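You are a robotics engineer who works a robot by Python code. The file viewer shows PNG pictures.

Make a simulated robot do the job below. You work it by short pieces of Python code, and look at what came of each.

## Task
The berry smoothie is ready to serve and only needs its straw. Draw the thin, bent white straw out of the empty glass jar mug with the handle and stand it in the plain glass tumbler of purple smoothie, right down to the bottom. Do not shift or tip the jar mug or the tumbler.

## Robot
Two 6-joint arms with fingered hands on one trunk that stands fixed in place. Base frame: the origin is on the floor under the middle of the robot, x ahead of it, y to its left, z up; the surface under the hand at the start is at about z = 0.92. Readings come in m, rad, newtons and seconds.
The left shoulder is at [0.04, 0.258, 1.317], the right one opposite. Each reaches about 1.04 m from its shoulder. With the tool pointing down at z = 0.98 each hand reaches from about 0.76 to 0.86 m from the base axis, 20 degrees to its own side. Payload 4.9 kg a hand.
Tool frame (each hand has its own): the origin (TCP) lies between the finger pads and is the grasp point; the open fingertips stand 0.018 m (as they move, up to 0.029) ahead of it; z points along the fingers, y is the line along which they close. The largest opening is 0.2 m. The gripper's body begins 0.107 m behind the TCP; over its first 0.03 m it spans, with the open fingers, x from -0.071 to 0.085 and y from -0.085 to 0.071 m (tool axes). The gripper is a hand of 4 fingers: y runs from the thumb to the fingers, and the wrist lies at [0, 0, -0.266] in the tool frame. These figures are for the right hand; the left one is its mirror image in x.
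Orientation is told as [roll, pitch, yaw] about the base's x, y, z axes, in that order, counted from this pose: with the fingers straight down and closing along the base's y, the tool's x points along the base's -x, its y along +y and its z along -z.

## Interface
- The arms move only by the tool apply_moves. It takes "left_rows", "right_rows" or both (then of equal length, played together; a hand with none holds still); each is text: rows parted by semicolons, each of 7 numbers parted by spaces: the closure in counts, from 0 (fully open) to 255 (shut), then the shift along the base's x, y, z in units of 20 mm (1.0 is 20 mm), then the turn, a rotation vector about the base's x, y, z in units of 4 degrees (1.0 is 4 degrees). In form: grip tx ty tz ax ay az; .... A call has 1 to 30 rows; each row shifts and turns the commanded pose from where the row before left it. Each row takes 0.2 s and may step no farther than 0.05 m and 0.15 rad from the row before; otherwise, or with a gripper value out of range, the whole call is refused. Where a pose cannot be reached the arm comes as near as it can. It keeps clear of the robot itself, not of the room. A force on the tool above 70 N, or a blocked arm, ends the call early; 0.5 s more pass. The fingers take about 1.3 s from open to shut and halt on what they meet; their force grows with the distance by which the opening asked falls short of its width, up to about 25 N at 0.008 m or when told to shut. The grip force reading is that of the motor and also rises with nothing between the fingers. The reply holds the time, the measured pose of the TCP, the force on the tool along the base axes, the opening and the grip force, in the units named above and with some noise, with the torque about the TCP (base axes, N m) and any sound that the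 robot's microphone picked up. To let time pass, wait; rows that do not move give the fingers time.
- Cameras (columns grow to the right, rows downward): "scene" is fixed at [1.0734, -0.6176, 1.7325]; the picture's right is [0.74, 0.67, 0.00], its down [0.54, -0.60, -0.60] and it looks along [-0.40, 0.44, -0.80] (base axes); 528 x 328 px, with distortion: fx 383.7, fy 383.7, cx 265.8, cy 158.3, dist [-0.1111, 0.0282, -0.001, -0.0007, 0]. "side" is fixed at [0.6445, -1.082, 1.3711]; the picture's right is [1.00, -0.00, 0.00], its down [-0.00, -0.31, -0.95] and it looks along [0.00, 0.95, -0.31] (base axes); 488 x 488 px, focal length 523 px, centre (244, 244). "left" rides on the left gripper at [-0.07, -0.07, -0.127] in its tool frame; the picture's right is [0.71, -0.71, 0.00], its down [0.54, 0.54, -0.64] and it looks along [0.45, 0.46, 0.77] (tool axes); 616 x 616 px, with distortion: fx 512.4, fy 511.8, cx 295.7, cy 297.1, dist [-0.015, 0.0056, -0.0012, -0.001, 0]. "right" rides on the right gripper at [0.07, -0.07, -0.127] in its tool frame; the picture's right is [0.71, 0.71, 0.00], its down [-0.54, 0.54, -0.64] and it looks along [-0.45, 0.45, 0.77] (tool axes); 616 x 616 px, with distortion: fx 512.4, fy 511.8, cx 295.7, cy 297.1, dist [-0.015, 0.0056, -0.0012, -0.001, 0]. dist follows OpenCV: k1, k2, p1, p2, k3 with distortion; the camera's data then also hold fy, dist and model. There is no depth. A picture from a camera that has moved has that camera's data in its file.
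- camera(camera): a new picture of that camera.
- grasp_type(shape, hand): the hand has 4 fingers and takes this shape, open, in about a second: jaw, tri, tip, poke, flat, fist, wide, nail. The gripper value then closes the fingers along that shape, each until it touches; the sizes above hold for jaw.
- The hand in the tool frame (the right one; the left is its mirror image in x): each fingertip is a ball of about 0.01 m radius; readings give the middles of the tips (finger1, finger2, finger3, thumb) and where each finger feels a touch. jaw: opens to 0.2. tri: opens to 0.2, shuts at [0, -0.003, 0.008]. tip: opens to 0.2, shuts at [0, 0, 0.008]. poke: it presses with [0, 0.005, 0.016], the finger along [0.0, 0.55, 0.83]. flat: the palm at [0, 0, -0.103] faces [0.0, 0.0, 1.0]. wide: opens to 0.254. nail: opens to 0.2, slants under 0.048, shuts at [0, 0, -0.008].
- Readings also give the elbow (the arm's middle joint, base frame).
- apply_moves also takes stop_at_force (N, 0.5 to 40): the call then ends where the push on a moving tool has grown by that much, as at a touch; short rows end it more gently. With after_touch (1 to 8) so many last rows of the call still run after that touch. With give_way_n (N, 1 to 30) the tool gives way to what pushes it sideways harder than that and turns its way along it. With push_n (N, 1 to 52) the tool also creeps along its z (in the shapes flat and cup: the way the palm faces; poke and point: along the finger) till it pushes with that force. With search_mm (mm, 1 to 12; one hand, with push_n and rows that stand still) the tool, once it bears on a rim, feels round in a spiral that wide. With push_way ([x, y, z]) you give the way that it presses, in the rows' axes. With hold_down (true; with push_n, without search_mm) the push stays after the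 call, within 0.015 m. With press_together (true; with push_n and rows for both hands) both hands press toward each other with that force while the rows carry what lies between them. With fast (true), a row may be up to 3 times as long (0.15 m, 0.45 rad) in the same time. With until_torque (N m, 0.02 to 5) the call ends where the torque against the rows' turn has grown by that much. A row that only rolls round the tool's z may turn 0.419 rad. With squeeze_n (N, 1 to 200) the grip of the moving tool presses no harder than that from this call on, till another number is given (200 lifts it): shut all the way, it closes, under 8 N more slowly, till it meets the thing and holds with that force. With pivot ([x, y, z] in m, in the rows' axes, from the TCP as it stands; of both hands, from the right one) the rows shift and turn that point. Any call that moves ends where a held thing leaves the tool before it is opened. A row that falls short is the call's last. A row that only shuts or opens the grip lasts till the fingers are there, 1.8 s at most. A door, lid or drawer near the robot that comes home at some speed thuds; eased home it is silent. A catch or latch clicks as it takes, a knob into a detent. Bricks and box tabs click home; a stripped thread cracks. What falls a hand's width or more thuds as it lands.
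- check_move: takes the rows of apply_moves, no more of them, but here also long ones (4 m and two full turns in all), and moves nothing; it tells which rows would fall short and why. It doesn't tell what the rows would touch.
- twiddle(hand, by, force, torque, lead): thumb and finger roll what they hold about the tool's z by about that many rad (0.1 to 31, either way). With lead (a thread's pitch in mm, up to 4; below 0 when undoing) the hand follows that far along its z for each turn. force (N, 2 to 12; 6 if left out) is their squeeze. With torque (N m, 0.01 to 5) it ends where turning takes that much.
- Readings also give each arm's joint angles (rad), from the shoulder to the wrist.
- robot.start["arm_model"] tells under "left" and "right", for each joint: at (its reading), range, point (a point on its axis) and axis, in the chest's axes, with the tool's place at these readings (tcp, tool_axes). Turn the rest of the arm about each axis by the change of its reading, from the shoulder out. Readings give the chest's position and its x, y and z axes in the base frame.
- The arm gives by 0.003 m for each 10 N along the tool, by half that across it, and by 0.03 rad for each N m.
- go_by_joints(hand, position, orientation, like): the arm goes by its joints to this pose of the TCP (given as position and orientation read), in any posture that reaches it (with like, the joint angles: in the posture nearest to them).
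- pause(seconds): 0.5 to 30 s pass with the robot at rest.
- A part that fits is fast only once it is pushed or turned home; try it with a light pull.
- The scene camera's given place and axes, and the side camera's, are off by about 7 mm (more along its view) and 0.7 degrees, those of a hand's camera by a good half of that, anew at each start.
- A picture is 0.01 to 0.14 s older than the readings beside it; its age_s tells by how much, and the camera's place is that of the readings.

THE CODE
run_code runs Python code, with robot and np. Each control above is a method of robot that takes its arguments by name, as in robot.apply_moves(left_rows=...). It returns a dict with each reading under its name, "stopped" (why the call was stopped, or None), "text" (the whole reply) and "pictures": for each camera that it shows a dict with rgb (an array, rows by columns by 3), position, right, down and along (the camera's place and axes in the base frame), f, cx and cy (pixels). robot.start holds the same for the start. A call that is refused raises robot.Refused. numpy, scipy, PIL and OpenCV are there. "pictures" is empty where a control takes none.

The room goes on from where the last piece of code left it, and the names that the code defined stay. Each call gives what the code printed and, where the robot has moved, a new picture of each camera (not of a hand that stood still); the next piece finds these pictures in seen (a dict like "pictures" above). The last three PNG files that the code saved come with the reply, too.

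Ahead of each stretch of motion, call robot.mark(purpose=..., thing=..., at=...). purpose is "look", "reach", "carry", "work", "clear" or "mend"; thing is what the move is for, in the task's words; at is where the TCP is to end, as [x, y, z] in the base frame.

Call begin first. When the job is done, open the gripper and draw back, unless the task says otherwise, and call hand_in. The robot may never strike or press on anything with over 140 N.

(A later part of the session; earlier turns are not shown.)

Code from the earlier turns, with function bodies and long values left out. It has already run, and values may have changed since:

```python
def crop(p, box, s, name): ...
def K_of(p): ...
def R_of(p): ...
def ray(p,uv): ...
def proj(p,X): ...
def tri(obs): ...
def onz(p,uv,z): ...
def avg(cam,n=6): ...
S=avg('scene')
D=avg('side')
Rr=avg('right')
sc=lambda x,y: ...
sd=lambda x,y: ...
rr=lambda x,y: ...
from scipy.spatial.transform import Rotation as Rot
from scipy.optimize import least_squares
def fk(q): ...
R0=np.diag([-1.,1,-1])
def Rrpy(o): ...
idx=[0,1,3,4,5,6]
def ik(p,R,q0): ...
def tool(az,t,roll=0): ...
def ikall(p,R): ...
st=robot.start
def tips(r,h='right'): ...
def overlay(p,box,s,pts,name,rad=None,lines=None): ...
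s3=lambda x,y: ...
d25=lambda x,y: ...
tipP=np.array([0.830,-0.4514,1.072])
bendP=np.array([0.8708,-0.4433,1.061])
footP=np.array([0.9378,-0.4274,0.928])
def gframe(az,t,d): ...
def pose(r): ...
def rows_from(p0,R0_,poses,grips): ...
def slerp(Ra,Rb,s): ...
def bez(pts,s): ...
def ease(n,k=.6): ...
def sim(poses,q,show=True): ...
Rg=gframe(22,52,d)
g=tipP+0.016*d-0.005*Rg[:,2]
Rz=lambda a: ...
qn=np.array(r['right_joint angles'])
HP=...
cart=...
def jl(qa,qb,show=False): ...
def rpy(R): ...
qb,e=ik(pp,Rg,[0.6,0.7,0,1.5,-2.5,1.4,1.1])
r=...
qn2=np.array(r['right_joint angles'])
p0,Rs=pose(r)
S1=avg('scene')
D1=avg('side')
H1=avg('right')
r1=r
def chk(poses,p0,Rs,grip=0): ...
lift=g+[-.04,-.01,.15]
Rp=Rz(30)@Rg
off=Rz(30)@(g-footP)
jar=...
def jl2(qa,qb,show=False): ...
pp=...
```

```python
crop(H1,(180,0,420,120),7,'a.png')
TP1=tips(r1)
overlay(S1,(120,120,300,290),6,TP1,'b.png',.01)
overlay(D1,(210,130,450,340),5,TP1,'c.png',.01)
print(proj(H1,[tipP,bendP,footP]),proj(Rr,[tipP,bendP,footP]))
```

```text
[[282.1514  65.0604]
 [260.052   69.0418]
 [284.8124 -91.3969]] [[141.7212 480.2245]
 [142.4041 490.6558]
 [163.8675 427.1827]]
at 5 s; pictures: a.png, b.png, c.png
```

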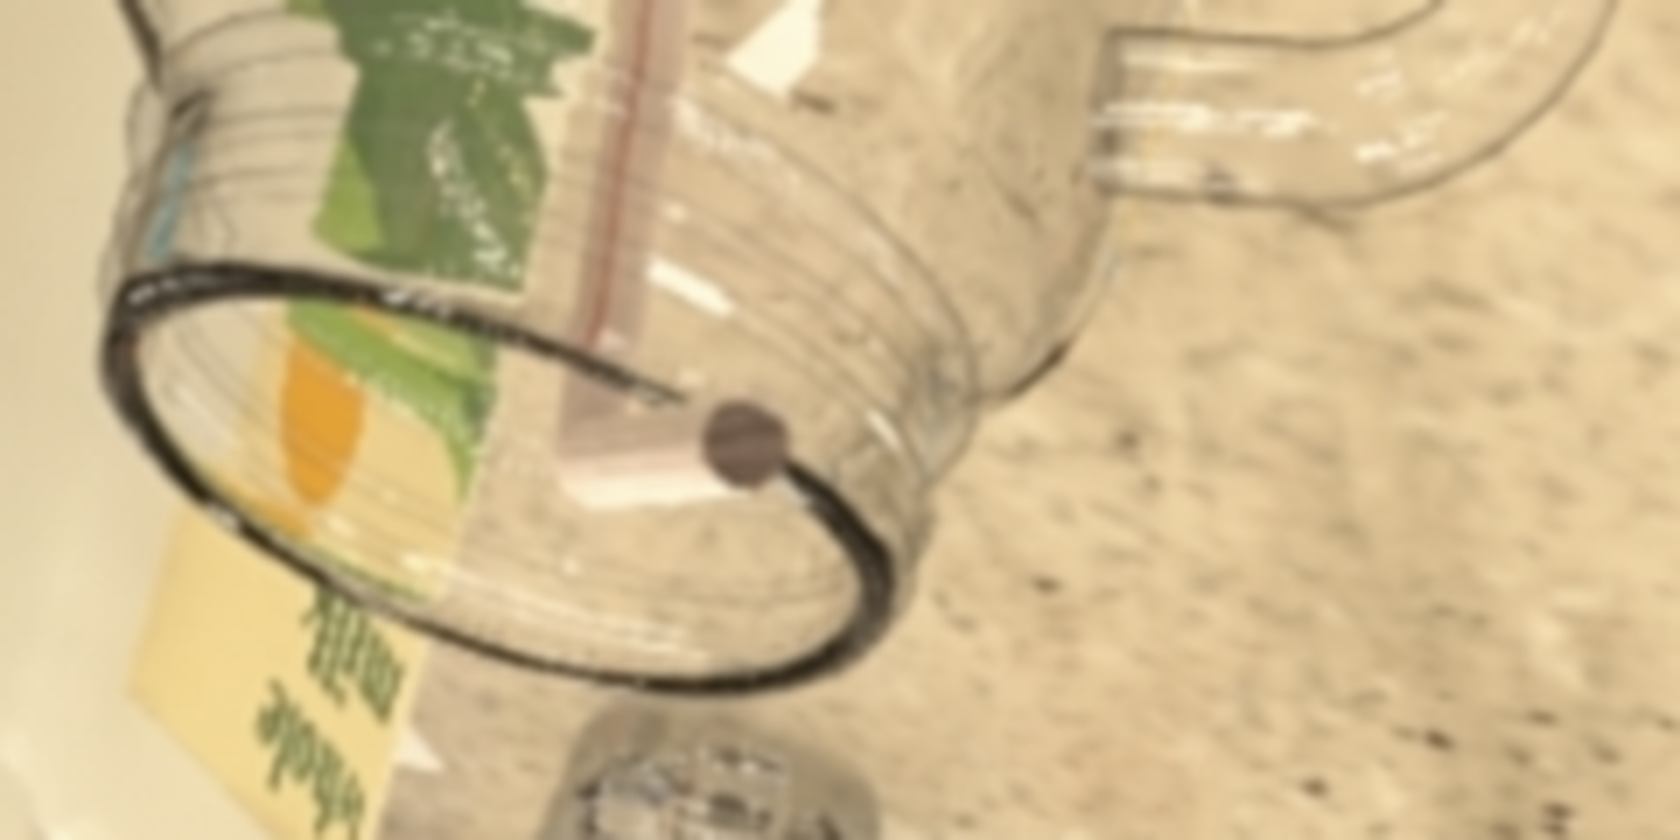

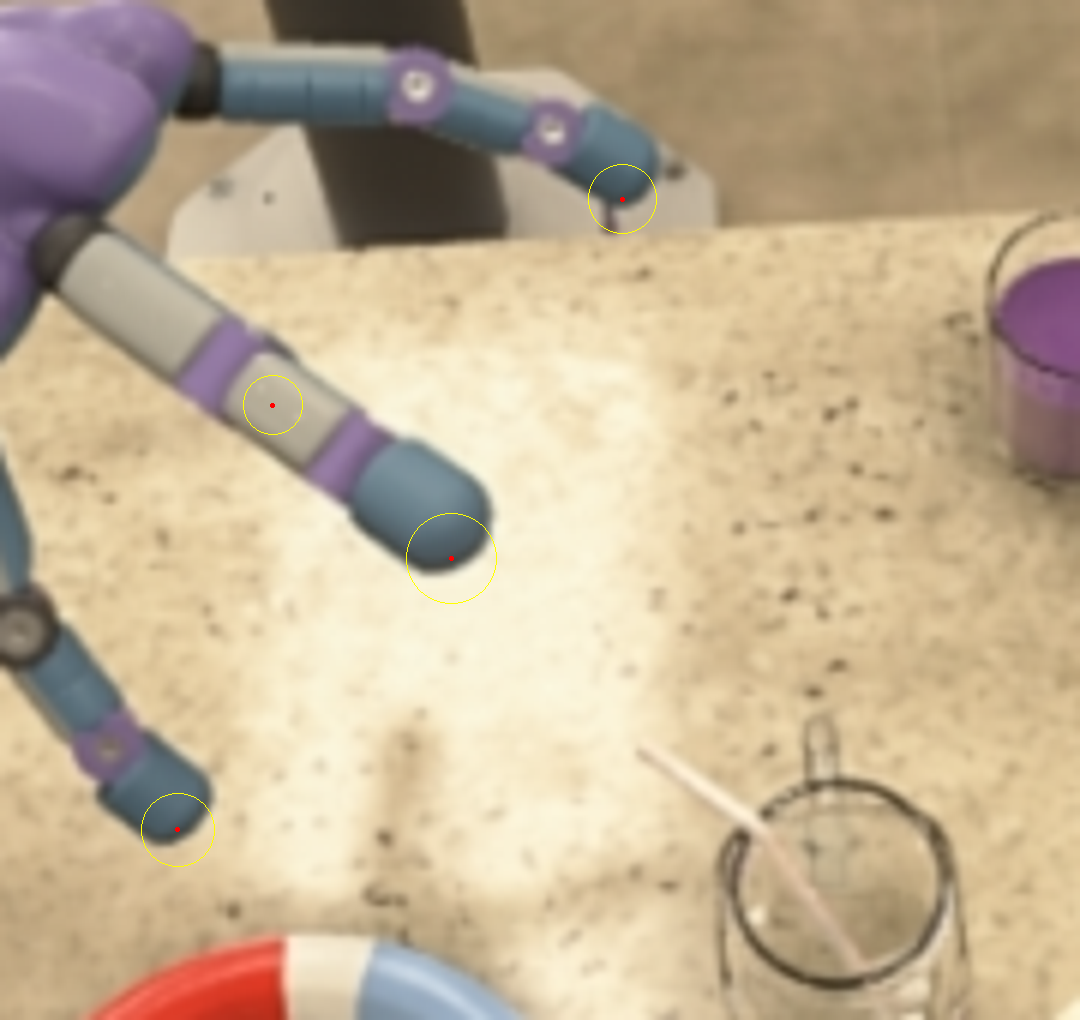

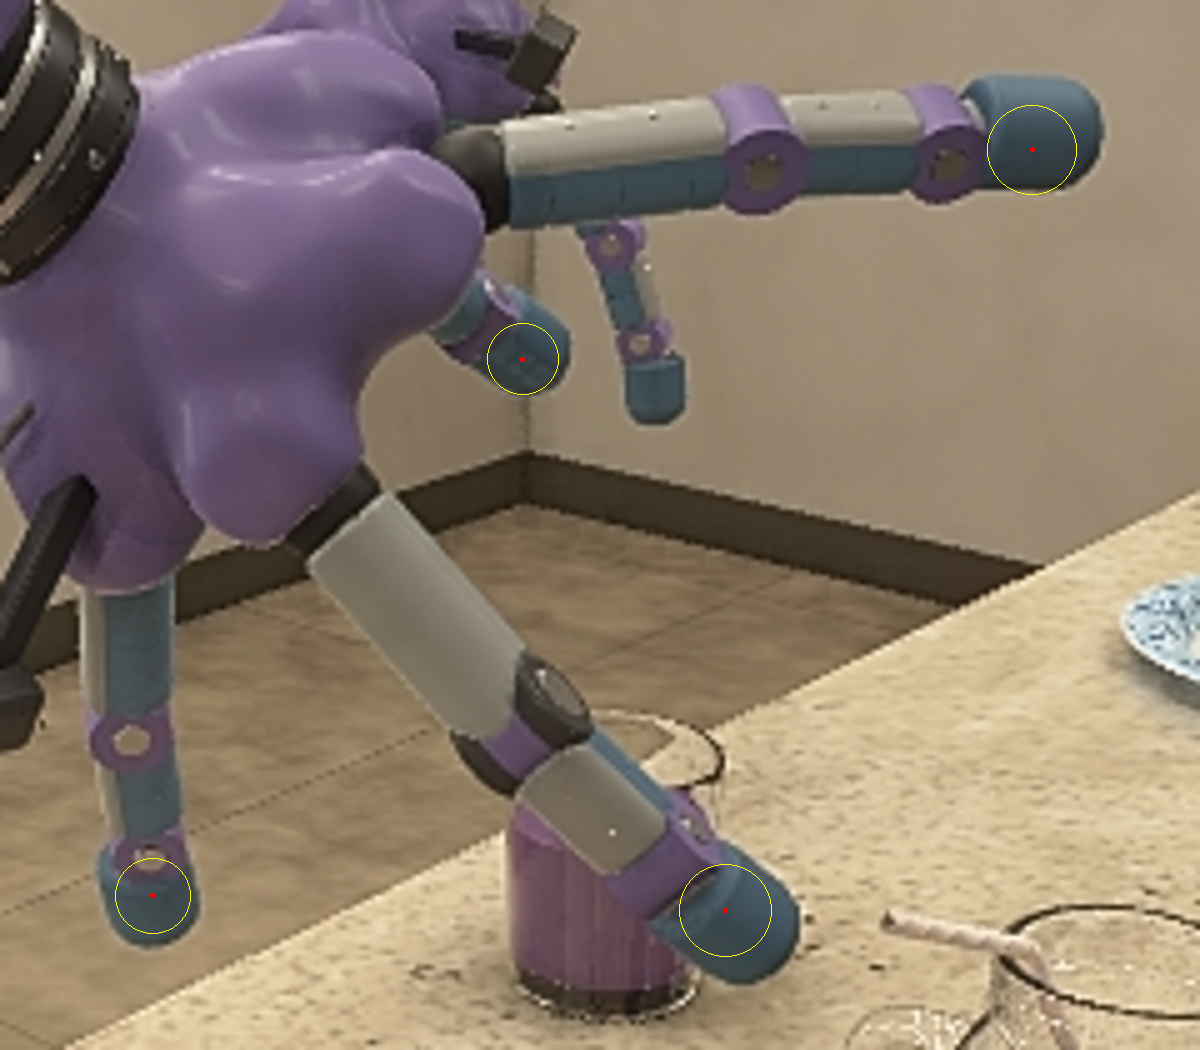

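```python
def cv(box,s): return lambda x,y:np.array([box[0]+x/s-.5,box[1]+y/s-.5])
def corr(p,c):
    q=dict(p);R=R_of(p); q['position']=np.array(p['position'])+R.T@c[:3]
    R2=Rot.from_rotvec(c[3:]).as_matrix()@R; q['right'],q['down'],q['along']=R2; return q
def fpt(r,h,i,a,b):
    t=np.array(r[h+'_fingertips'][i]);rad=np.array([t[0],t[1],0]);rad/=np.linalg.norm(rad)
    return np.array(r[h+'_position'])+Rrpy(r[h+'_orientation'])@(t+a*rad+[0,0,b])
c1=cv((0,20),4.5);c2=cv((70,150),6);c3=cv((120,120),6);c4=cv((210,130),5);c5=cv((0,330),2.5)
FO=[('S',S,st,'right',3,c1(56,378)),('S',S,st,'right',2,c1(353,457)),('S',S,st,'right',1,c1(549,208)),('S',S,st,'left',3,c1(1323,343)),('S',S,st,'left',0,c1(1627,413)),
('D',D,st,'right',2,c2(357,358)),('D',D,st,'left',2,c2(1016,298)),('D',D,st,'left',3,c2(1215,403)),('D',D,st,'left',1,c2(1390,260)),('D',D,st,'left',0,c2(1627,348)),
('S',S,r1,'right',1,c3(613,155)),('S',S,r1,'right',3,c3(157,786)),('D',D,r1,'right',3,c4(733,915)),('D',D,r1,'right',1,c4(522,345)),
('H',Rr,st,'right',2,c5(268,255)),('H',Rr,st,'right',1,c5(1242,255))]
h1=cv((180,0),7);s10=cv((215,225),10);d7=cv((370,295),7);r7=cv((110,390),7)
PO=[('S',S,0,s10(120,200)),('D',D,0,d7(123,136)),('H',Rr,0,r7(246,648)),('H',H1,0,h1(746,444)),
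('S',S,1,s10(325,338)),('D',D,1,d7(322,172)),('H',H1,1,h1(598,462)),('H',Rr,1,r7(254,712)),
('D',D,2,d7(519,703)),('H',Rr,2,r7(381,267))]
LO=[('S',S,s10(487,565)),('S',S,s10(400,445)),('H',H1,h1(648,5)),('D',D,d7(440,470))]
CO=[('H',H1,0,[h1(*a) for a in [(118,350),(135,295),(230,280),(400,297),(560,350),(650,392),(830,505),(875,580),(850,655),(720,688),(560,665),(420,625),(300,570),(200,490),(140,415)]]),
('S',S,0,[s10(*a) for a in [(445,255),(540,285),(600,335),(628,400),(590,515),(520,575),(440,592),(350,565),(295,495),(272,415),(290,345)]]),
('D',D,0,[d7(*a) for a in [(280,175),(330,128),(430,113),(540,130),(615,170),(647,220),(610,258),(530,268),(430,255),(350,230),(300,202)]]),
('H',Rr,0,[r7(*a) for a in [(180,670),(300,680),(400,715),(458,780),(410,845),(300,868),(200,855),(145,835)]]),
('S',S,1,[sc(*a) for a in [(425,195),(445,148),(505,126),(565,148),(591,197),(570,245),(512,266),(450,245)]]),
('D',D,1,[sd(*a) for a in [(107,152),(135,122),(200,110),(280,125),(323,160),(290,186),(230,190),(150,180)]]),
('H',Rr,1,[rr(*a) for a in [(726,318),(755,281),(830,265),(895,282),(914,310),(885,350),(815,367),(750,351)]])]
th=np.linspace(0,2*np.pi,181)
def circ(c): return np.c_[c[0]+c[3]*np.cos(th),c[1]+c[3]*np.sin(th),np.full_like(th,c[2])]
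def pdist(U,u):
    a=U[:-1];b=U[1:]-a;k=np.clip(((u-a)*b).sum(1)/(b*b).sum(1),0,1);e=u-a-k[:,None]*b;i=np.argmin((e*e).sum(1))
    return (b[i,0]*e[i,1]-b[i,1]*e[i,0])/np.linalg.norm(b[i])
def unpack(x): return {'S':x[:6],'D':x[6:12],'H':x[12:18]},x[18:27].reshape(3,3),x[27:35].reshape(2,4),x[35:37]
def res(x):
    C,Pt,Ci,ab=unpack(x);o=[]
    for k,s in (('S',1),('D',1),('H',.55)):
        o+=list(C[k][:3]/(np.array([.005,.005,.008])*s))+list(C[k][3:]/(.009*s))
    o+=list((ab-[.002,-.003])/.003)
    for k,p,rr_,h,i,u in FO: o+=list((proj(corr(p,C[k]),fpt(rr_,h,i,*ab))[0]-u)/(np.array([2.5,6]) if k=='H' else 1.))
    for k,p,i,u in PO: o+=list((proj(corr(p,C[k]),Pt[i])[0]-u)/(1. if k=='H' else .6))
    for k,p,u in LO: o.append(pdist(proj(corr(p,C[k]),np.linspace(Pt[1],Pt[2],8)),u)/.8)
    for k,p,i,us in CO:
        U=proj(corr(p,C[k]),circ(Ci[i])); o+=[pdist(U,u)/(1.5 if k=='H' else 1.) for u in us]
    return np.array(o)
x0=np.r_[np.zeros(18),tipP,bendP,footP,.9,-.439,1.055,.034,.803,-.19,1.015,.038,.002,-.003]
sol=least_squares(res,x0,x_scale=.005);C,Pt,Ci,ab=unpack(sol.x)
print(C,Pt,Ci,ab,sep='\n');print(np.sqrt(np.mean(sol.fun**2)),np.abs(sol.fun).max())
print(np.sqrt(np.diag(np.linalg.inv(sol.jac.T@sol.jac)))[18:35])
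Dc=corr(D,C['D']);Sc=corr(S,C['S'])
for zz in (.92,.93): print(zz,proj(Dc,circ([*Ci[1][:2],zz,.034]))[:,1].max(), sd(210,420),sd(210,392))
overlay(Dc,(295,260,370,345),12,[],'a.png',lines=[circ(Ci[1]),circ([*Ci[1][:2],.92,.034]),circ([*Ci[1][:2],.93,.033])])
```

```text
{'S': array([-0.0001,  0.0044, -0.0099,  0.0037, -0.0039,  0.0007]), 'D': array([ 0.0014, -0.0025,  0.007 ,  0.0021,  0.0041, -0.0015]), 'H': array([-0.0031, -0.0031,  0.0039,  0.0029,  0.0058, -0.0009])}
[[ 0.8321 -0.4535  1.0709]
 [ 0.8742 -0.4446  1.0584]
 [ 0.9287 -0.4357  0.9353]]
[[ 0.902  -0.4395  1.0531  0.0328]
 [ 0.8053 -0.1906  1.0124  0.0387]]
[ 0.0028 -0.0047]
0.5889476700639431 2.584558709105886
[0.0012 0.0009 0.0013 0.0013 0.0009 0.0013 0.0019 0.0015 0.002  0.0013 0.0009 0.0013 0.0003 0.0012 0.0016 0.0017 0.0005]
0.92 334.0326149205417 (331.5, 333.5) (331.5, 327.9)
0.93 329.0701811747948 (331.5, 333.5) (331.5, 327.9)
at 5 s; pictures: a.png
```

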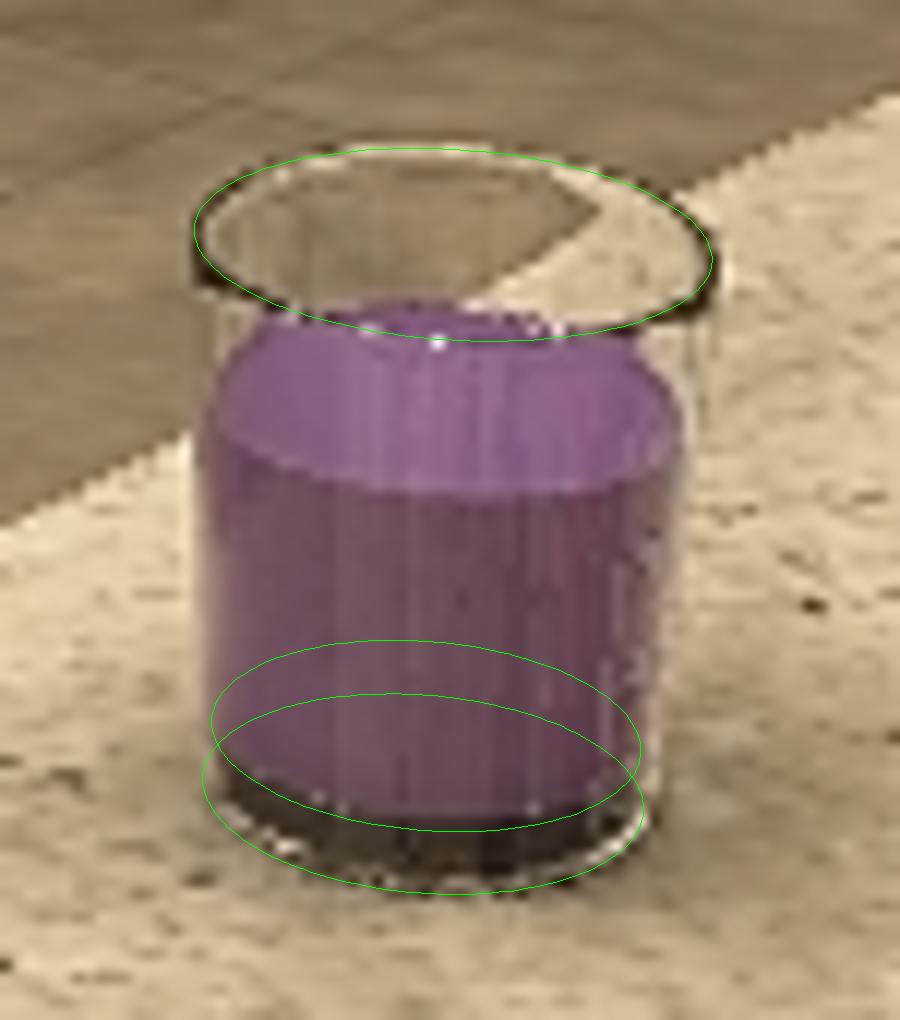

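```python
tipP,bendP,footP=Pt
d=(bendP-tipP)/np.linalg.norm(bendP-tipP)
Rg=gframe(22,52,d); g=tipP+0.016*d-0.005*Rg[:,2]
pre=g-.045*Rg[:,2]
qpre,e=ik(pre,Rg,qb); print(g,pre,qpre,e)
def hp(w):
    H=HP.copy();H[2,1]=w/2+.01;H[3,1]=-w/2-.01;H[7,1]=.05+w/4;H[8,1]=-.05-w/4;return H
def mkpath(n,b1,b7=0,b6=0,b5=0):
    out=[];qs=[]
    for s in ease(n,.5):
        q=qn2+(qpre-qn2)*s; q[0]+=b1*np.sin(np.pi*s); q[4]+=b5*np.sin(np.pi*s);q[5]+=b6*np.sin(np.pi*s); q[6]+=b7*np.sin(np.pi*s)
        p,R,_=fk(q); out.append((p,R));qs.append(q)
    return out,qs
n=22
poses,qs=mkpath(n,.11)
grips=np.minimum(208,np.arange(1,n+1)*26)
for (p,R),q,gr in zip(poses,qs,grips):
    H=p+hp(.2*(1-gr/255))@R.T; dd=np.linalg.norm(H[:,None]-cart[None],axis=2).min(1)
    print(p.round(3),q[idx].round(2),'wr',fk(q)[2][5].round(3),'carton %.3f pt %d'%(dd.min(),dd.argmin()))
print(chk(poses,p0,Rs))
print(chk(poses+[(g,Rg)],p0,Rs))
```

```text
[ 0.8435 -0.4518  1.0695] [ 0.8106 -0.4651  1.0972] [ 0.68    0.6146  0.      1.3391 -2.6051  1.4868  1.0776] 1.5564733765184184e-14
[ 0.748 -0.476  1.186] [-0.51  2.31  1.57  0.18  0.4   0.57] wr [ 0.55  -0.557  1.343] carton 0.122 pt 8
[ 0.743 -0.488  1.204] [-0.47  2.26  1.56  0.09  0.44  0.59] wr [ 0.541 -0.573  1.355] carton 0.119 pt 8
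[ 0.736 -0.502  1.223] [-0.41  2.2   1.56 -0.01  0.48  0.61] wr [ 0.531 -0.591  1.366] carton 0.118 pt 8
[ 0.728 -0.517  1.24 ] [-0.35  2.13  1.55 -0.12  0.52  0.63] wr [ 0.519 -0.61   1.376] carton 0.116 pt 4
[ 0.718 -0.532  1.255] [-0.28  2.05  1.54 -0.25  0.57  0.65] wr [ 0.507 -0.63   1.384] carton 0.113 pt 4
[ 0.708 -0.548  1.267] [-0.21  1.97  1.52 -0.38  0.62  0.67] wr [ 0.494 -0.649  1.388] carton 0.112 pt 4
[ 0.698 -0.563  1.273] [-0.13  1.88  1.51 -0.53  0.68  0.7 ] wr [ 0.482 -0.666  1.389] carton 0.111 pt 4
[ 0.69  -0.577  1.274] [-0.05  1.78  1.5  -0.68  0.74  0.73] wr [ 0.472 -0.682  1.385] carton 0.109 pt 4
[ 0.684 -0.588  1.269] [ 0.02  1.69  1.49 -0.84  0.8   0.76] wr [ 0.466 -0.694  1.377] carton 0.100 pt 0
[ 0.682 -0.596  1.258] [ 0.1   1.59  1.47 -1.01  0.87  0.79] wr [ 0.463 -0.702  1.365] carton 0.089 pt 0
[ 0.685 -0.601  1.244] [ 0.17  1.48  1.46 -1.18  0.93  0.82] wr [ 0.466 -0.706  1.351] carton 0.080 pt 0
[ 0.691 -0.601  1.226] [ 0.24  1.38  1.44 -1.34  1.    0.85] wr [ 0.472 -0.705  1.336] carton 0.068 pt 4
[ 0.7   -0.598  1.206] [ 0.31  1.28  1.43 -1.51  1.06  0.88] wr [ 0.483 -0.699  1.32 ] carton 0.050 pt 4
[ 0.712 -0.59   1.186] [ 0.37  1.18  1.42 -1.67  1.12  0.91] wr [ 0.497 -0.689  1.305] carton 0.033 pt 4
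[ 0.726 -0.579  1.167] [ 0.43  1.09  1.4  -1.82  1.18  0.94] wr [ 0.513 -0.675  1.292] carton 0.026 pt 4
[ 0.741 -0.564  1.149] [ 0.48  1.    1.39 -1.97  1.24  0.96] wr [ 0.53  -0.658  1.281] carton 0.035 pt 4
[ 0.756 -0.548  1.134] [ 0.52  0.92  1.38 -2.11  1.29  0.99] wr [ 0.548 -0.639  1.272] carton 0.022 pt 4
[ 0.77  -0.53   1.121] [ 0.56  0.84  1.37 -2.23  1.34  1.01] wr [ 0.565 -0.619  1.266] carton 0.033 pt 4
[ 0.782 -0.512  1.112] [ 0.6   0.77  1.36 -2.35  1.39  1.03] wr [ 0.581 -0.598  1.262] carton 0.054 pt 4
[ 0.793 -0.495  1.105] [ 0.63  0.71  1.35 -2.45  1.42  1.05] wr [ 0.595 -0.578  1.26 ] carton 0.075 pt 4
[ 0.803 -0.479  1.1  ] [ 0.66  0.66  1.35 -2.53  1.46  1.06] wr [ 0.607 -0.56   1.26 ] carton 0.094 pt 4
[ 0.811 -0.465  1.097] [ 0.68  0.61  1.34 -2.61  1.49  1.08] wr [ 0.616 -0.544  1.261] carton 0.110 pt 4
every row is in reach
right fingertips at the last pose, as now bent (base frame): [[0.703, -0.443, 1.001], [0.806, -0.36, 1.128], [0.901, -0.495, 1.209], [0.828, -0.566, 1.055]]
right hand would fall short: row 23 (row 23: joint 2 at its end (1 is at the shoulder); short by 0.03 m and 0.0 rad; another posture of the arm reaches the last pose)
right fingertips at the last pose, as now bent (base frame): [[0.736, -0.429, 0.973], [0.839, -0.347, 1.1], [0.933, -0.482, 1.181], [0.861, -0.552, 1.028]]
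at 5 s; pictures: scene, side
```

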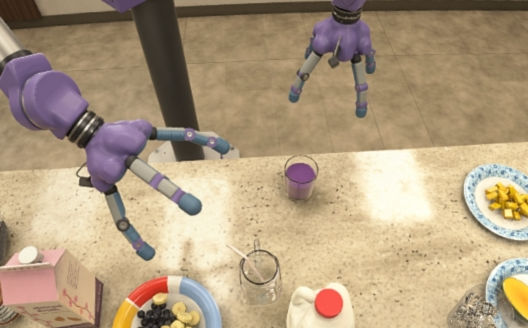

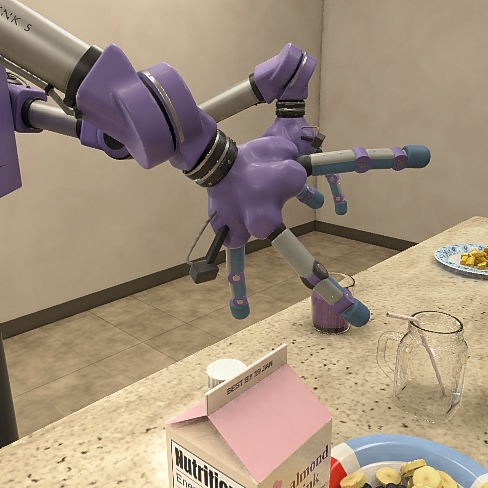

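```python
# singular sphere from the model
qsg=np.array([0,np.pi/2,0,1.3,0,1,0]);EL=fk(qsg)[2][3];RS=np.linalg.norm(fk(qsg)[2][5]-EL)
Ws=np.array([fk(np.array([a,np.pi/2,0,b,0,1,0]))[2][5] for a in (-.2,0,.2,.4) for b in (1.4,1.7,2.0)])
f=least_squares(lambda x:np.linalg.norm(Ws-x[:3],axis=1)-x[3],[.04,-.63,1.317,.4]);EC,RS=f.x[:3],f.x[3];print(EC,RS,np.abs(f.fun).max())
W0=p0-.266*Rs[:,2];print(W0,np.linalg.norm(W0-EC))
def sph(el,az,pen): 
    el,az=np.radians([el,az]);return EC+(RS-pen)*np.array([np.cos(el)*np.cos(az),np.cos(el)*np.sin(az),np.sin(el)])
def loop(pen,e1,e2,az=14,n1=6,n2=3,n3=9):
    A=sph(e1,az,pen);B=sph(e2,az,pen);Wp=pre-.266*Rg[:,2]
    W=[bez([W0,(W0+A)/2+[0,0,.015],A+[.01,0,.015],A],s) for s in ease(n1,.5)]
    W+=[sph(e1+(e2-e1)*k/n2,az,pen) for k in range(1,n2+1)]
    W+=[bez([B,B+[.01,0,-.02],Wp-.06*Rg[:,2],Wp],s) for s in ease(n3,.5)]
    return [(w+.266*Rg[:,2],Rg) for w in W]
for pen in (-.002,0,.002,.005,.01):
    for e1,e2 in ((7,3),(8,1)):
        ps=loop(pen,e1,e2); print(pen,e1,e2,chk(ps+[(g,Rg)],p0,Rs).split('\n')[0])
```

```text
[ 0.0565 -0.6314  1.3184] 0.416019438226185 0.0008211857902524211
[ 0.5548 -0.5451  1.332 ] 0.5058645295004952
-0.002 7 3 right hand would fall short: row 19 (row 19: joint 2 at its end (1 is at the shoulder); short by 0.031 m and 0.0 rad; another posture of the arm reaches the last pose)
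-0.002 8 1 right hand would fall short: row 19 (row 19: joint 2 at its end (1 is at the shoulder); short by 0.031 m and 0.0 rad; another posture of the arm reaches the last pose)
0 7 3 right hand would fall short: row 19 (row 19: joint 2 at its end (1 is at the shoulder); short by 0.031 m and 0.0 rad; another posture of the arm reaches the last pose)
0 8 1 right hand would fall short: row 19 (row 19: joint 2 at its end (1 is at the shoulder); short by 0.031 m and 0.0 rad; another posture of the arm reaches the last pose)
0.002 7 3 every row is in reach
0.002 8 1 every row is in reach
0.005 7 3 right hand would fall short: row 7 (row 7: the arm can't take that pose from this posture; short by 0.01 m and 0.0 rad; another posture of the arm reaches the last pose)
0.005 8 1 every row is in reach
0.01 7 3 right hand would fall short: row 6 (row 6: the arm can't take that pose from this posture; short by 0.005 m and 0.0 rad; another posture of the arm reaches the last pose)
0.01 8 1 right hand would fall short: row 6 (row 6: the arm can't take that pose from this posture; short by 0.005 m and 0.0 rad; another posture of the arm reaches the last pose)
at 5 s; pictures: scene, side
```

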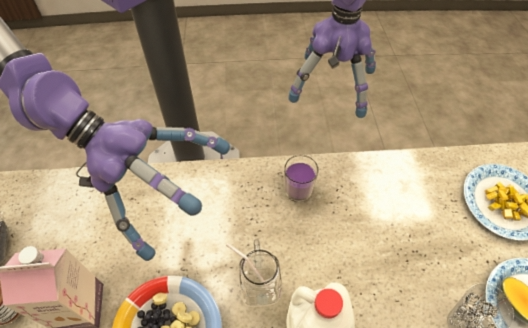

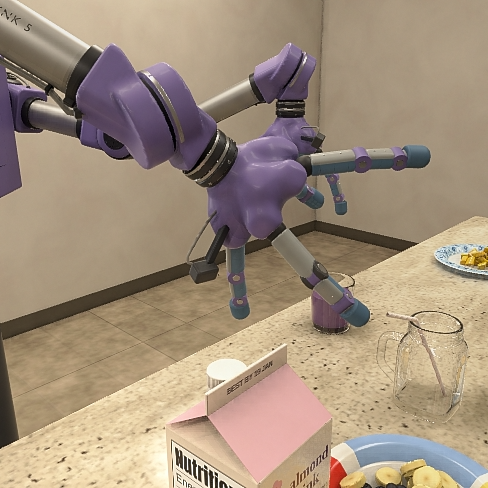

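```python
Rp=Rz(30)@Rg; off=Rz(30)@(g-footP); lift=g+[-.03,-.005,.145]
after=[(g,Rg),(lift,Rg),(np.array([.805,-.19,1.04])+off,Rp),(np.array([.805,-.19,.932])+off,Rp)]
for pen in (.002,.003,.004,.005):
    for e1,e2 in ((8,1),(9,1),(8,0),(7,0)):
        ps=loop(pen,e1,e2); print(pen,e1,e2,chk(ps+after,p0,Rs).split('\n')[0][:150])
ps=loop(.0035,8,1); grips=np.minimum(208,np.arange(1,len(ps)+1)*24)
for (p,R),gr in zip(ps,grips):
    H=p+hp(.2*(1-gr/255))@R.T; dd=np.linalg.norm(H[:,None]-cart[None],axis=2).min(1)
    print(p.round(3),gr,'carton %.3f pt %d'%(dd.min(),dd.argmin()),'low %.3f'%H[:,2].min(),'jar %.3f'%np.linalg.norm(H[:,None]-jar[None],axis=2).min())
```

```text
0.002 8 1 every row is in reach
0.002 9 1 every row is in reach
0.002 8 0 every row is in reach
0.002 7 0 every row is in reach
0.003 8 1 every row is in reach
0.003 9 1 every row is in reach
0.003 8 0 every row is in reach
0.003 7 0 every row is in reach
0.004 8 1 every row is in reach
0.004 9 1 right hand would fall short: row 19, 20, 21, 22 (row 19: joint 2 at its end (1 is at the shoulder); short by 0.031 m and 0.0 rad; another posture of t
0.004 8 0 right hand would fall short: row 9 (row 9: the arm can't take that pose from this posture; short by 0.01 m and 0.0 rad; another posture of the arm rea
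0.004 7 0 right hand would fall short: row 9 (row 9: the arm can't take that pose from this posture; short by 0.009 m and 0.0 rad; another posture of the arm re
0.005 8 1 right hand would fall short: row 8, 9 (row 8: the arm can't take that pose from this posture; short by 0.009 m and 0.0 rad; another posture of the arm
0.005 9 1 right hand would fall short: row 8, 9 (row 8: the arm can't take that pose from this posture; short by 0.01 m and 0.0 rad; another posture of the arm 
0.005 8 0 right hand would fall short: row 8, 9 (row 8: the arm can't take that pose from this posture; short by 0.019 m and 0.0 rad; another posture of the arm
0.005 7 0 right hand would fall short: row 8, 9 (row 8: the arm can't take that pose from this posture; short by 0.017 m and 0.0 rad; another posture of the arm
[ 0.732 -0.464  1.18 ] 24 carton 0.127 pt 8 low 1.085 jar 0.151
[ 0.708 -0.461  1.196] 48 carton 0.135 pt 8 low 1.101 jar 0.168
[ 0.683 -0.458  1.21 ] 72 carton 0.148 pt 8 low 1.114 jar 0.188
[ 0.663 -0.455  1.216] 96 carton 0.158 pt 8 low 1.121 jar 0.204
[ 0.652 -0.454  1.216] 120 carton 0.164 pt 8 low 1.121 jar 0.212
[ 0.647 -0.454  1.212] 144 carton 0.167 pt 8 low 1.117 jar 0.214
[ 0.649 -0.454  1.195] 168 carton 0.161 pt 8 low 1.100 jar 0.204
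[ 0.65  -0.453  1.179] 192 carton 0.157 pt 8 low 1.083 jar 0.195
[ 0.651 -0.453  1.162] 208 carton 0.152 pt 8 low 1.067 jar 0.188
[ 0.655 -0.453  1.158] 208 carton 0.149 pt 8 low 1.062 jar 0.183
[ 0.664 -0.455  1.153] 208 carton 0.145 pt 8 low 1.057 jar 0.173
[ 0.68  -0.459  1.146] 208 carton 0.140 pt 8 low 1.051 jar 0.157
[ 0.704 -0.463  1.14 ] 208 carton 0.132 pt 4 low 1.044 jar 0.134
[ 0.733 -0.468  1.132] 208 carton 0.113 pt 4 low 1.037 jar 0.108
[ 0.76  -0.47   1.123] 208 carton 0.102 pt 4 low 1.028 jar 0.084
[ 0.784 -0.47   1.114] 208 carton 0.100 pt 4 low 1.018 jar 0.064
[ 0.8   -0.468  1.105] 208 carton 0.104 pt 4 low 1.009 jar 0.047
[ 0.811 -0.465  1.097] 208 carton 0.110 pt 4 low 1.002 jar 0.037
at 5 s; pictures: scene, side
```

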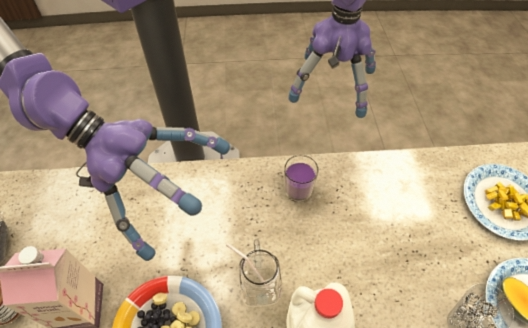

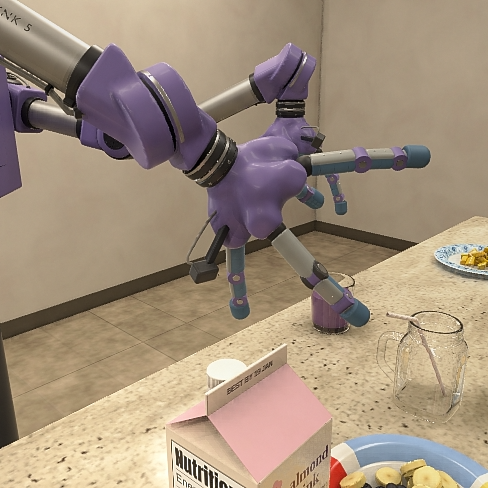

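```python
def show(r): print('stopped:',r['stopped']); print('\n'.join(l for l in r['text'].split('\n') if not l.startswith(('left','chest'))))
ps=loop(.0025,8,0.5); grips=np.minimum(208,np.arange(1,len(ps)+1)*24)
k=11
print(chk(ps+after,p0,Rs).split('\n')[0])
robot.mark(purpose="mend", thing="white straw (elbow down to reach it)", at=[float(x) for x in ps[k-1][0].round(3)])
r=robot.apply_moves(right_rows=rows_from(p0,Rs,ps[:k],grips[:k])); show(r)
if r['stopped'] is None and r['right_joint angles'][1]<1.5:
    robot.mark(purpose="reach", thing="white straw", at=[float(x) for x in g.round(3)])
    r=robot.apply_moves(right_rows=rows_from(*pose(r),ps[k:],grips[k:])); show(r)
```

```text
every row is in reach
stopped: None
time_s: 8.1
right_position: [0.6643, -0.4555, 1.1497]
right_orientation: [0.498, -0.796, -0.26]
right_ft_force: [0.4, -0.1, -0.1]
right_wrist_torque: [0.0, 0.0, -0.01]
right_gripper_width: 0.0418
right_gripper_force: 12.9
right_shape: tip
right_fingertips: [[0.1457, -0.0005, -0.0134], [0.0002, 0.0249, 0.0068], [-0.1453, -0.0003, -0.0123], [-0.0002, -0.0311, 0.0071]]
right_joint angles: [0.192, 1.269, 0.0, 1.862, -2.004, 1.098, 1.592]
right_elbow: [0.0931, -0.6165, 1.2151]
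right joints allow a turn about the tool's z of: [1.396, -4.538]
stopped: None
time_s: 10.0
right_position: [0.8114, -0.4637, 1.0978]
right_orientation: [0.485, -0.796, -0.256]
right_ft_force: [0.0, -0.2, 0.0]
right_wrist_torque: [0.0, -0.04, -0.04]
right_gripper_width: 0.037
right_gripper_force: 0.0
right_shape: tip
right_fingertips: [[0.1452, 0.0, -0.0118], [-0.0007, 0.0283, 0.0076], [-0.1448, 0.0003, -0.0117], [-0.0003, -0.0287, 0.0084]]
right_joint angles: [0.684, 0.606, 0.0, 1.339, -2.625, 1.494, 1.079]
right_elbow: [0.2571, -0.4696, 1.1003]
right joints allow a turn about the tool's z of: [1.92, -4.014]
at 10 s; pictures: scene, right, side
```

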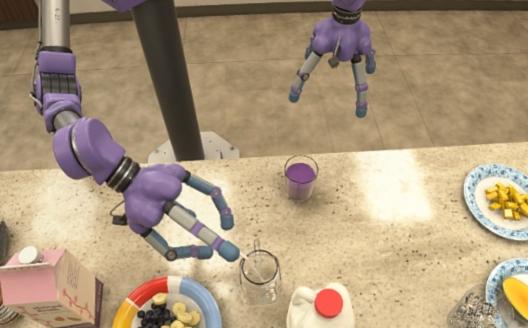

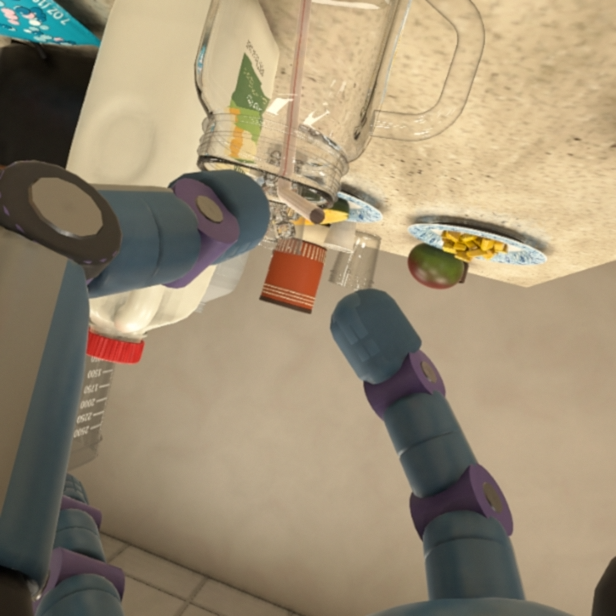

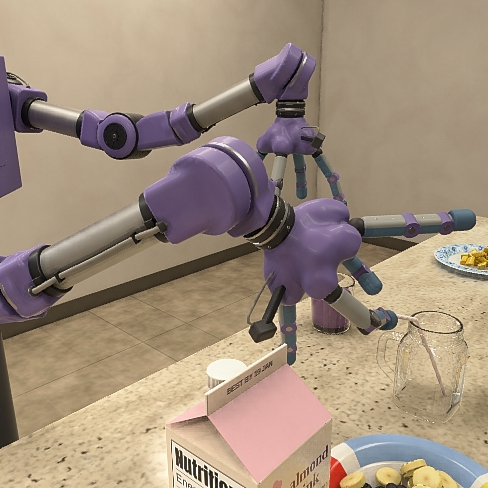

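```python
S2=avg('scene');D2=avg('side');H2=avg('right'); r2=r
T2=tips(r2)
a=overlay(corr(H2,C['H']),(190,110,450,400),4,list(T2[[1,3]])+list(Pt),'a.png',lines=[circ(Ci[0]),Pt])
overlay(corr(D2,C['D']),(340,255,470,400),8,list(T2[[1,3]])+list(Pt),'b.png',lines=[circ(Ci[0])])
crop(H2,(255,150,355,250),10,'c.png')
print(proj(corr(H2,C['H']),Pt))
```

```text
[[314.7847 211.9379]
 [282.4852 188.6188]
 [305.666  -27.4272]]
at 10 s; pictures: a.png, b.png, c.png
```

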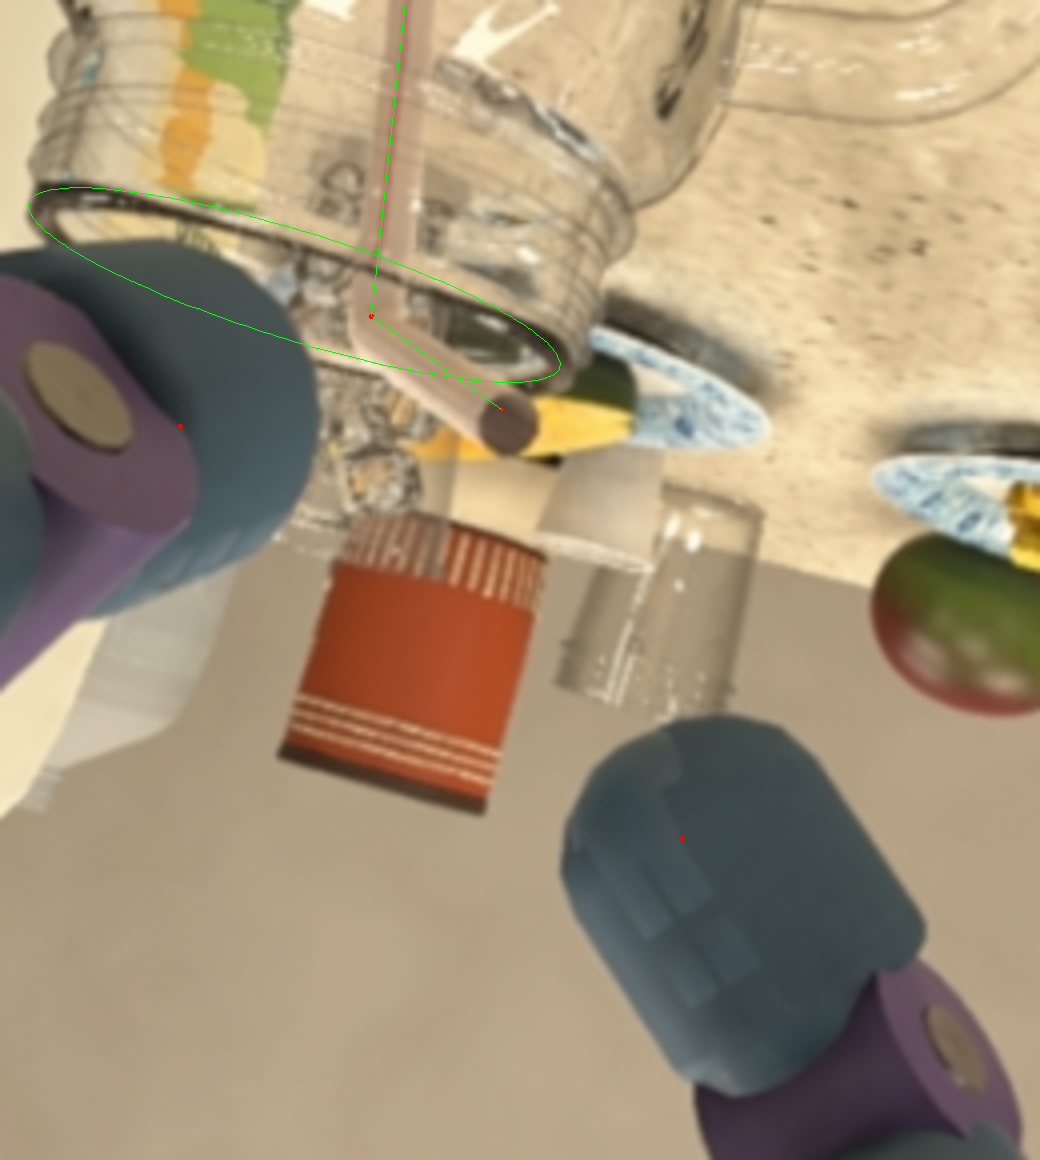

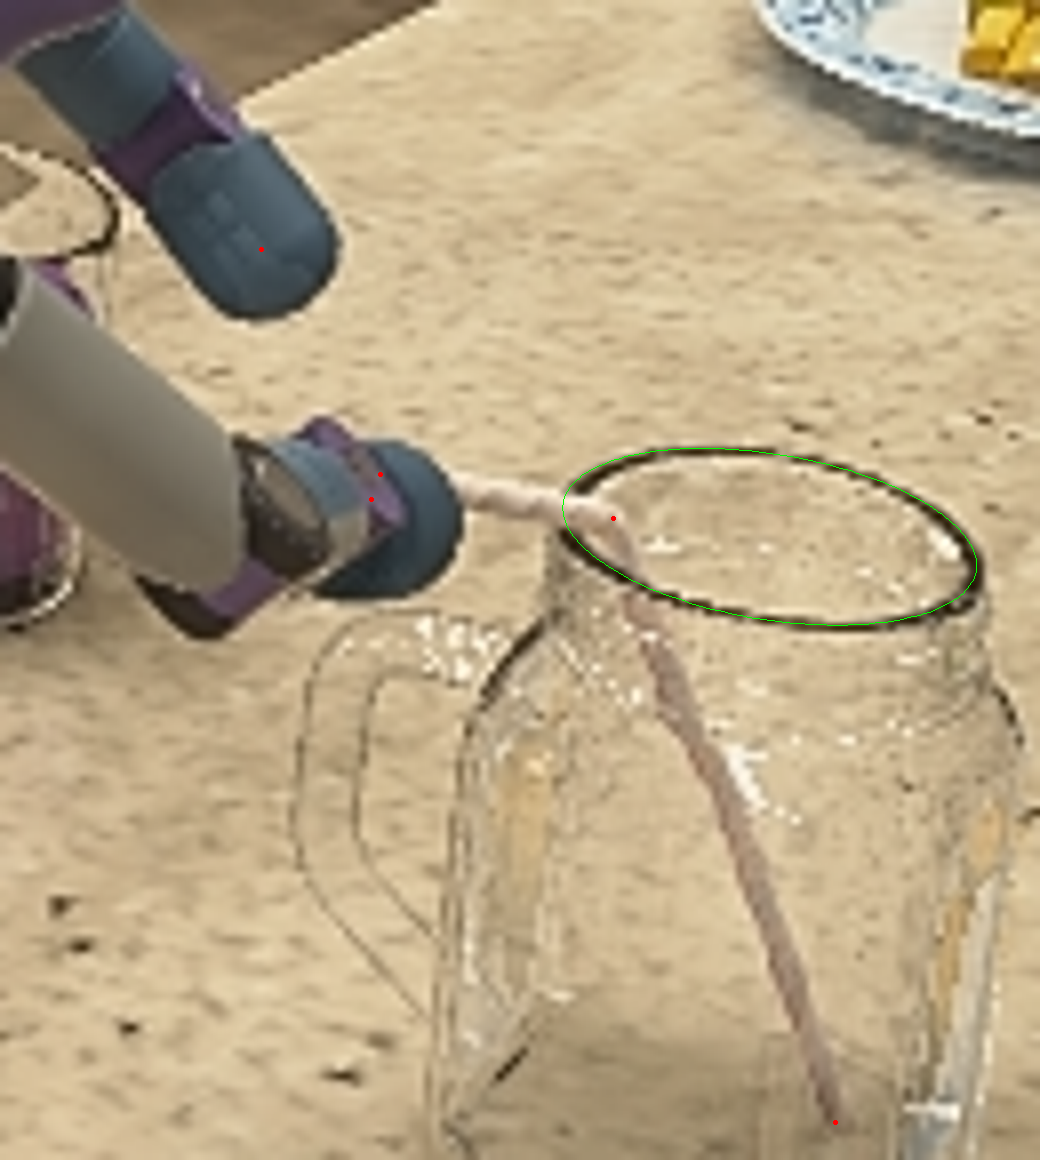

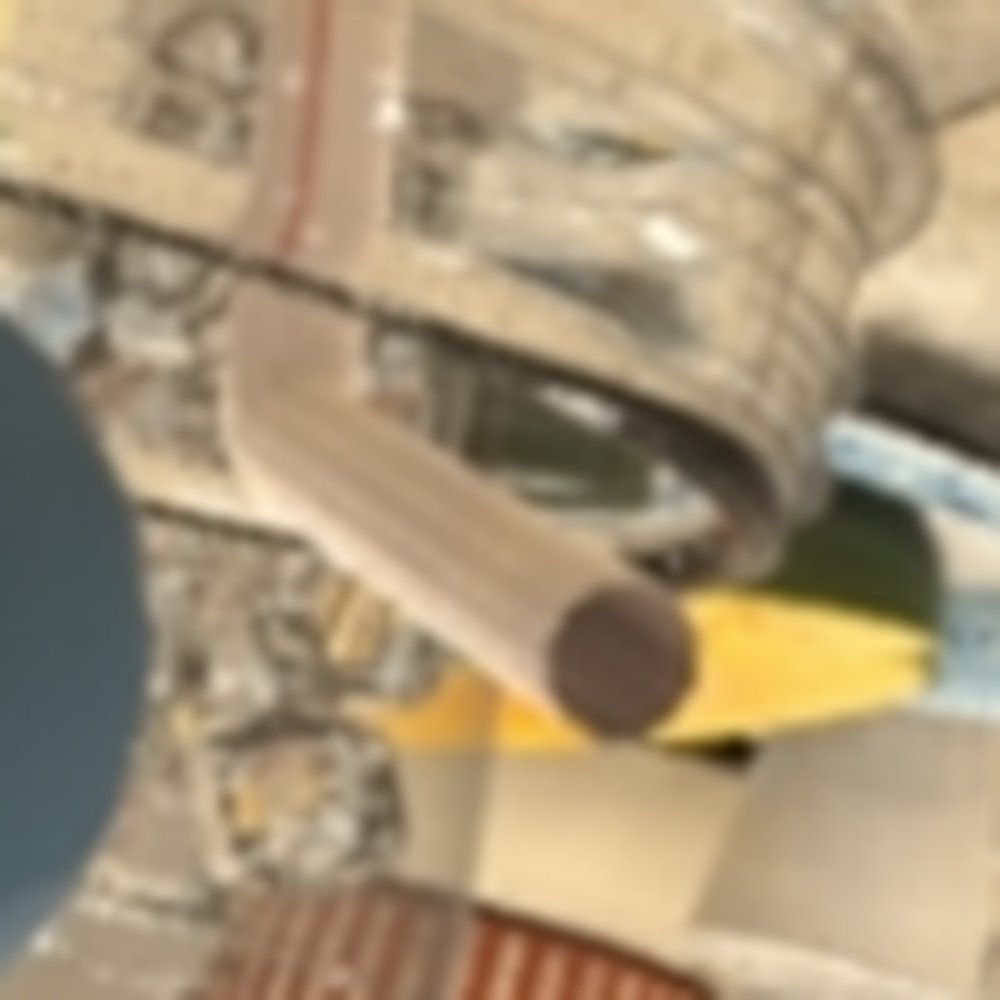

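```python
h2=cv((255,150),10);h4=cv((190,110),4)
PO+=[('H',H2,0,h2(622,660)),('H',H2,1,h2(290,425))]
LO+=[('H',H2,h2(340,5)),('H',H2,h4(408,3))]
CO+=[('H',H2,0,[h2(20,188),h2(250,265),h2(480,345),h2(680,440),h2(760,510),h2(200,518),h4(42,215),h4(110,198)])]
sol=least_squares(res,sol.x,x_scale=.005);C,Pt,Ci,ab=unpack(sol.x)
print(C,Pt,Ci,sep='\n');print(np.sqrt(np.mean(sol.fun**2)),proj(corr(H2,C['H']),Pt[:2]),h2(622,660),h2(290,425))
tipP,bendP,footP=Pt; d=(bendP-tipP)/np.linalg.norm(bendP-tipP)
p0,Rs=pose(r); Rg=gframe(22,52,d)
print('turn',np.degrees(Rot.from_matrix(Rg@Rs.T).as_rotvec()))
g=tipP+0.017*d-0.007*Rg[:,2]
print(g,(g-p0)@Rs)
robot.mark(purpose="reach", thing="white straw", at=[float(x) for x in g.round(3)])
ss=ease(5,.7)
r=robot.apply_moves(right_rows=rows_from(p0,Rs,[(p0+(g-p0)*s,slerp(Rs,Rg,s)) for s in ss],[210,214,218,222,226])); show(r)
S3=avg('scene',3);D3=avg('side',3);H3=avg('right',3); r3=r;T3=tips(r3)
overlay(corr(H3,C['H']),(200,180,420,400),4.5,list(T3[[1,3]])+[T3[[1,3]].mean(0)],'a.png',lines=[Pt])
overlay(corr(S3,C['S']),(190,205,300,305),8,list(T3[[1,3]]),'b.png',lines=[Pt])
overlay(corr(D3,C['D']),(340,255,470,400),7,list(T3[[1,3]])+list(Pt),'c.png',lines=[circ(Ci[0])])
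p0,Rs=pose(r);print((Pt-p0)@Rs)
```

```text
{'S': array([-0.0012,  0.0047, -0.0085,  0.0024, -0.0044,  0.0003]), 'D': array([ 0.0006, -0.0025,  0.0091,  0.0014,  0.0034, -0.0012]), 'H': array([-0.0035, -0.0048,  0.0056,  0.0075,  0.0048, -0.0025])}
[[ 0.8311 -0.4537  1.0716]
 [ 0.873  -0.4446  1.0594]
 [ 0.9276 -0.4357  0.9368]]
[[ 0.9007 -0.4394  1.0542  0.0325]
 [ 0.8047 -0.1915  1.0139  0.0386]]
0.6266506048921159 [[316.4068 215.5419]
 [283.5557 191.6437]] [316.7 215.5] [283.5 192. ]
turn [-0.3339 -0.3876  0.6158]
[ 0.842  -0.4523  1.0713] [ 0.0003 -0.0009  0.0421]
stopped: None
time_s: 11.5
right_position: [0.8414, -0.4533, 1.0687]
right_orientation: [0.486, -0.807, -0.249]
right_ft_force: [-0.5, -0.2, -0.2]
right_wrist_torque: [0.0, 0.02, -0.02]
right_gripper_width: 0.0258
right_gripper_force: 0.1
right_shape: tip
right_fingertips: [[0.14, -0.0001, -0.0079], [0.0, 0.0117, 0.0035], [-0.1401, 0.0, -0.0078], [0.0, -0.0156, 0.0031]]
right_joint angles: [0.738, 0.525, 0.0, 1.206, -2.646, 1.426, 1.014]
right_elbow: [0.2804, -0.4452, 1.0987]
right joints allow a turn about the tool's z of: [1.92, -4.014]
[[ 0.0047  0.0017 -0.0094]
 [-0.013   0.0017  0.0315]
 [ 0.0405 -0.0354  0.1491]]
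at 11 s; pictures: scene, right, side, a.png, b.png, c.png
```

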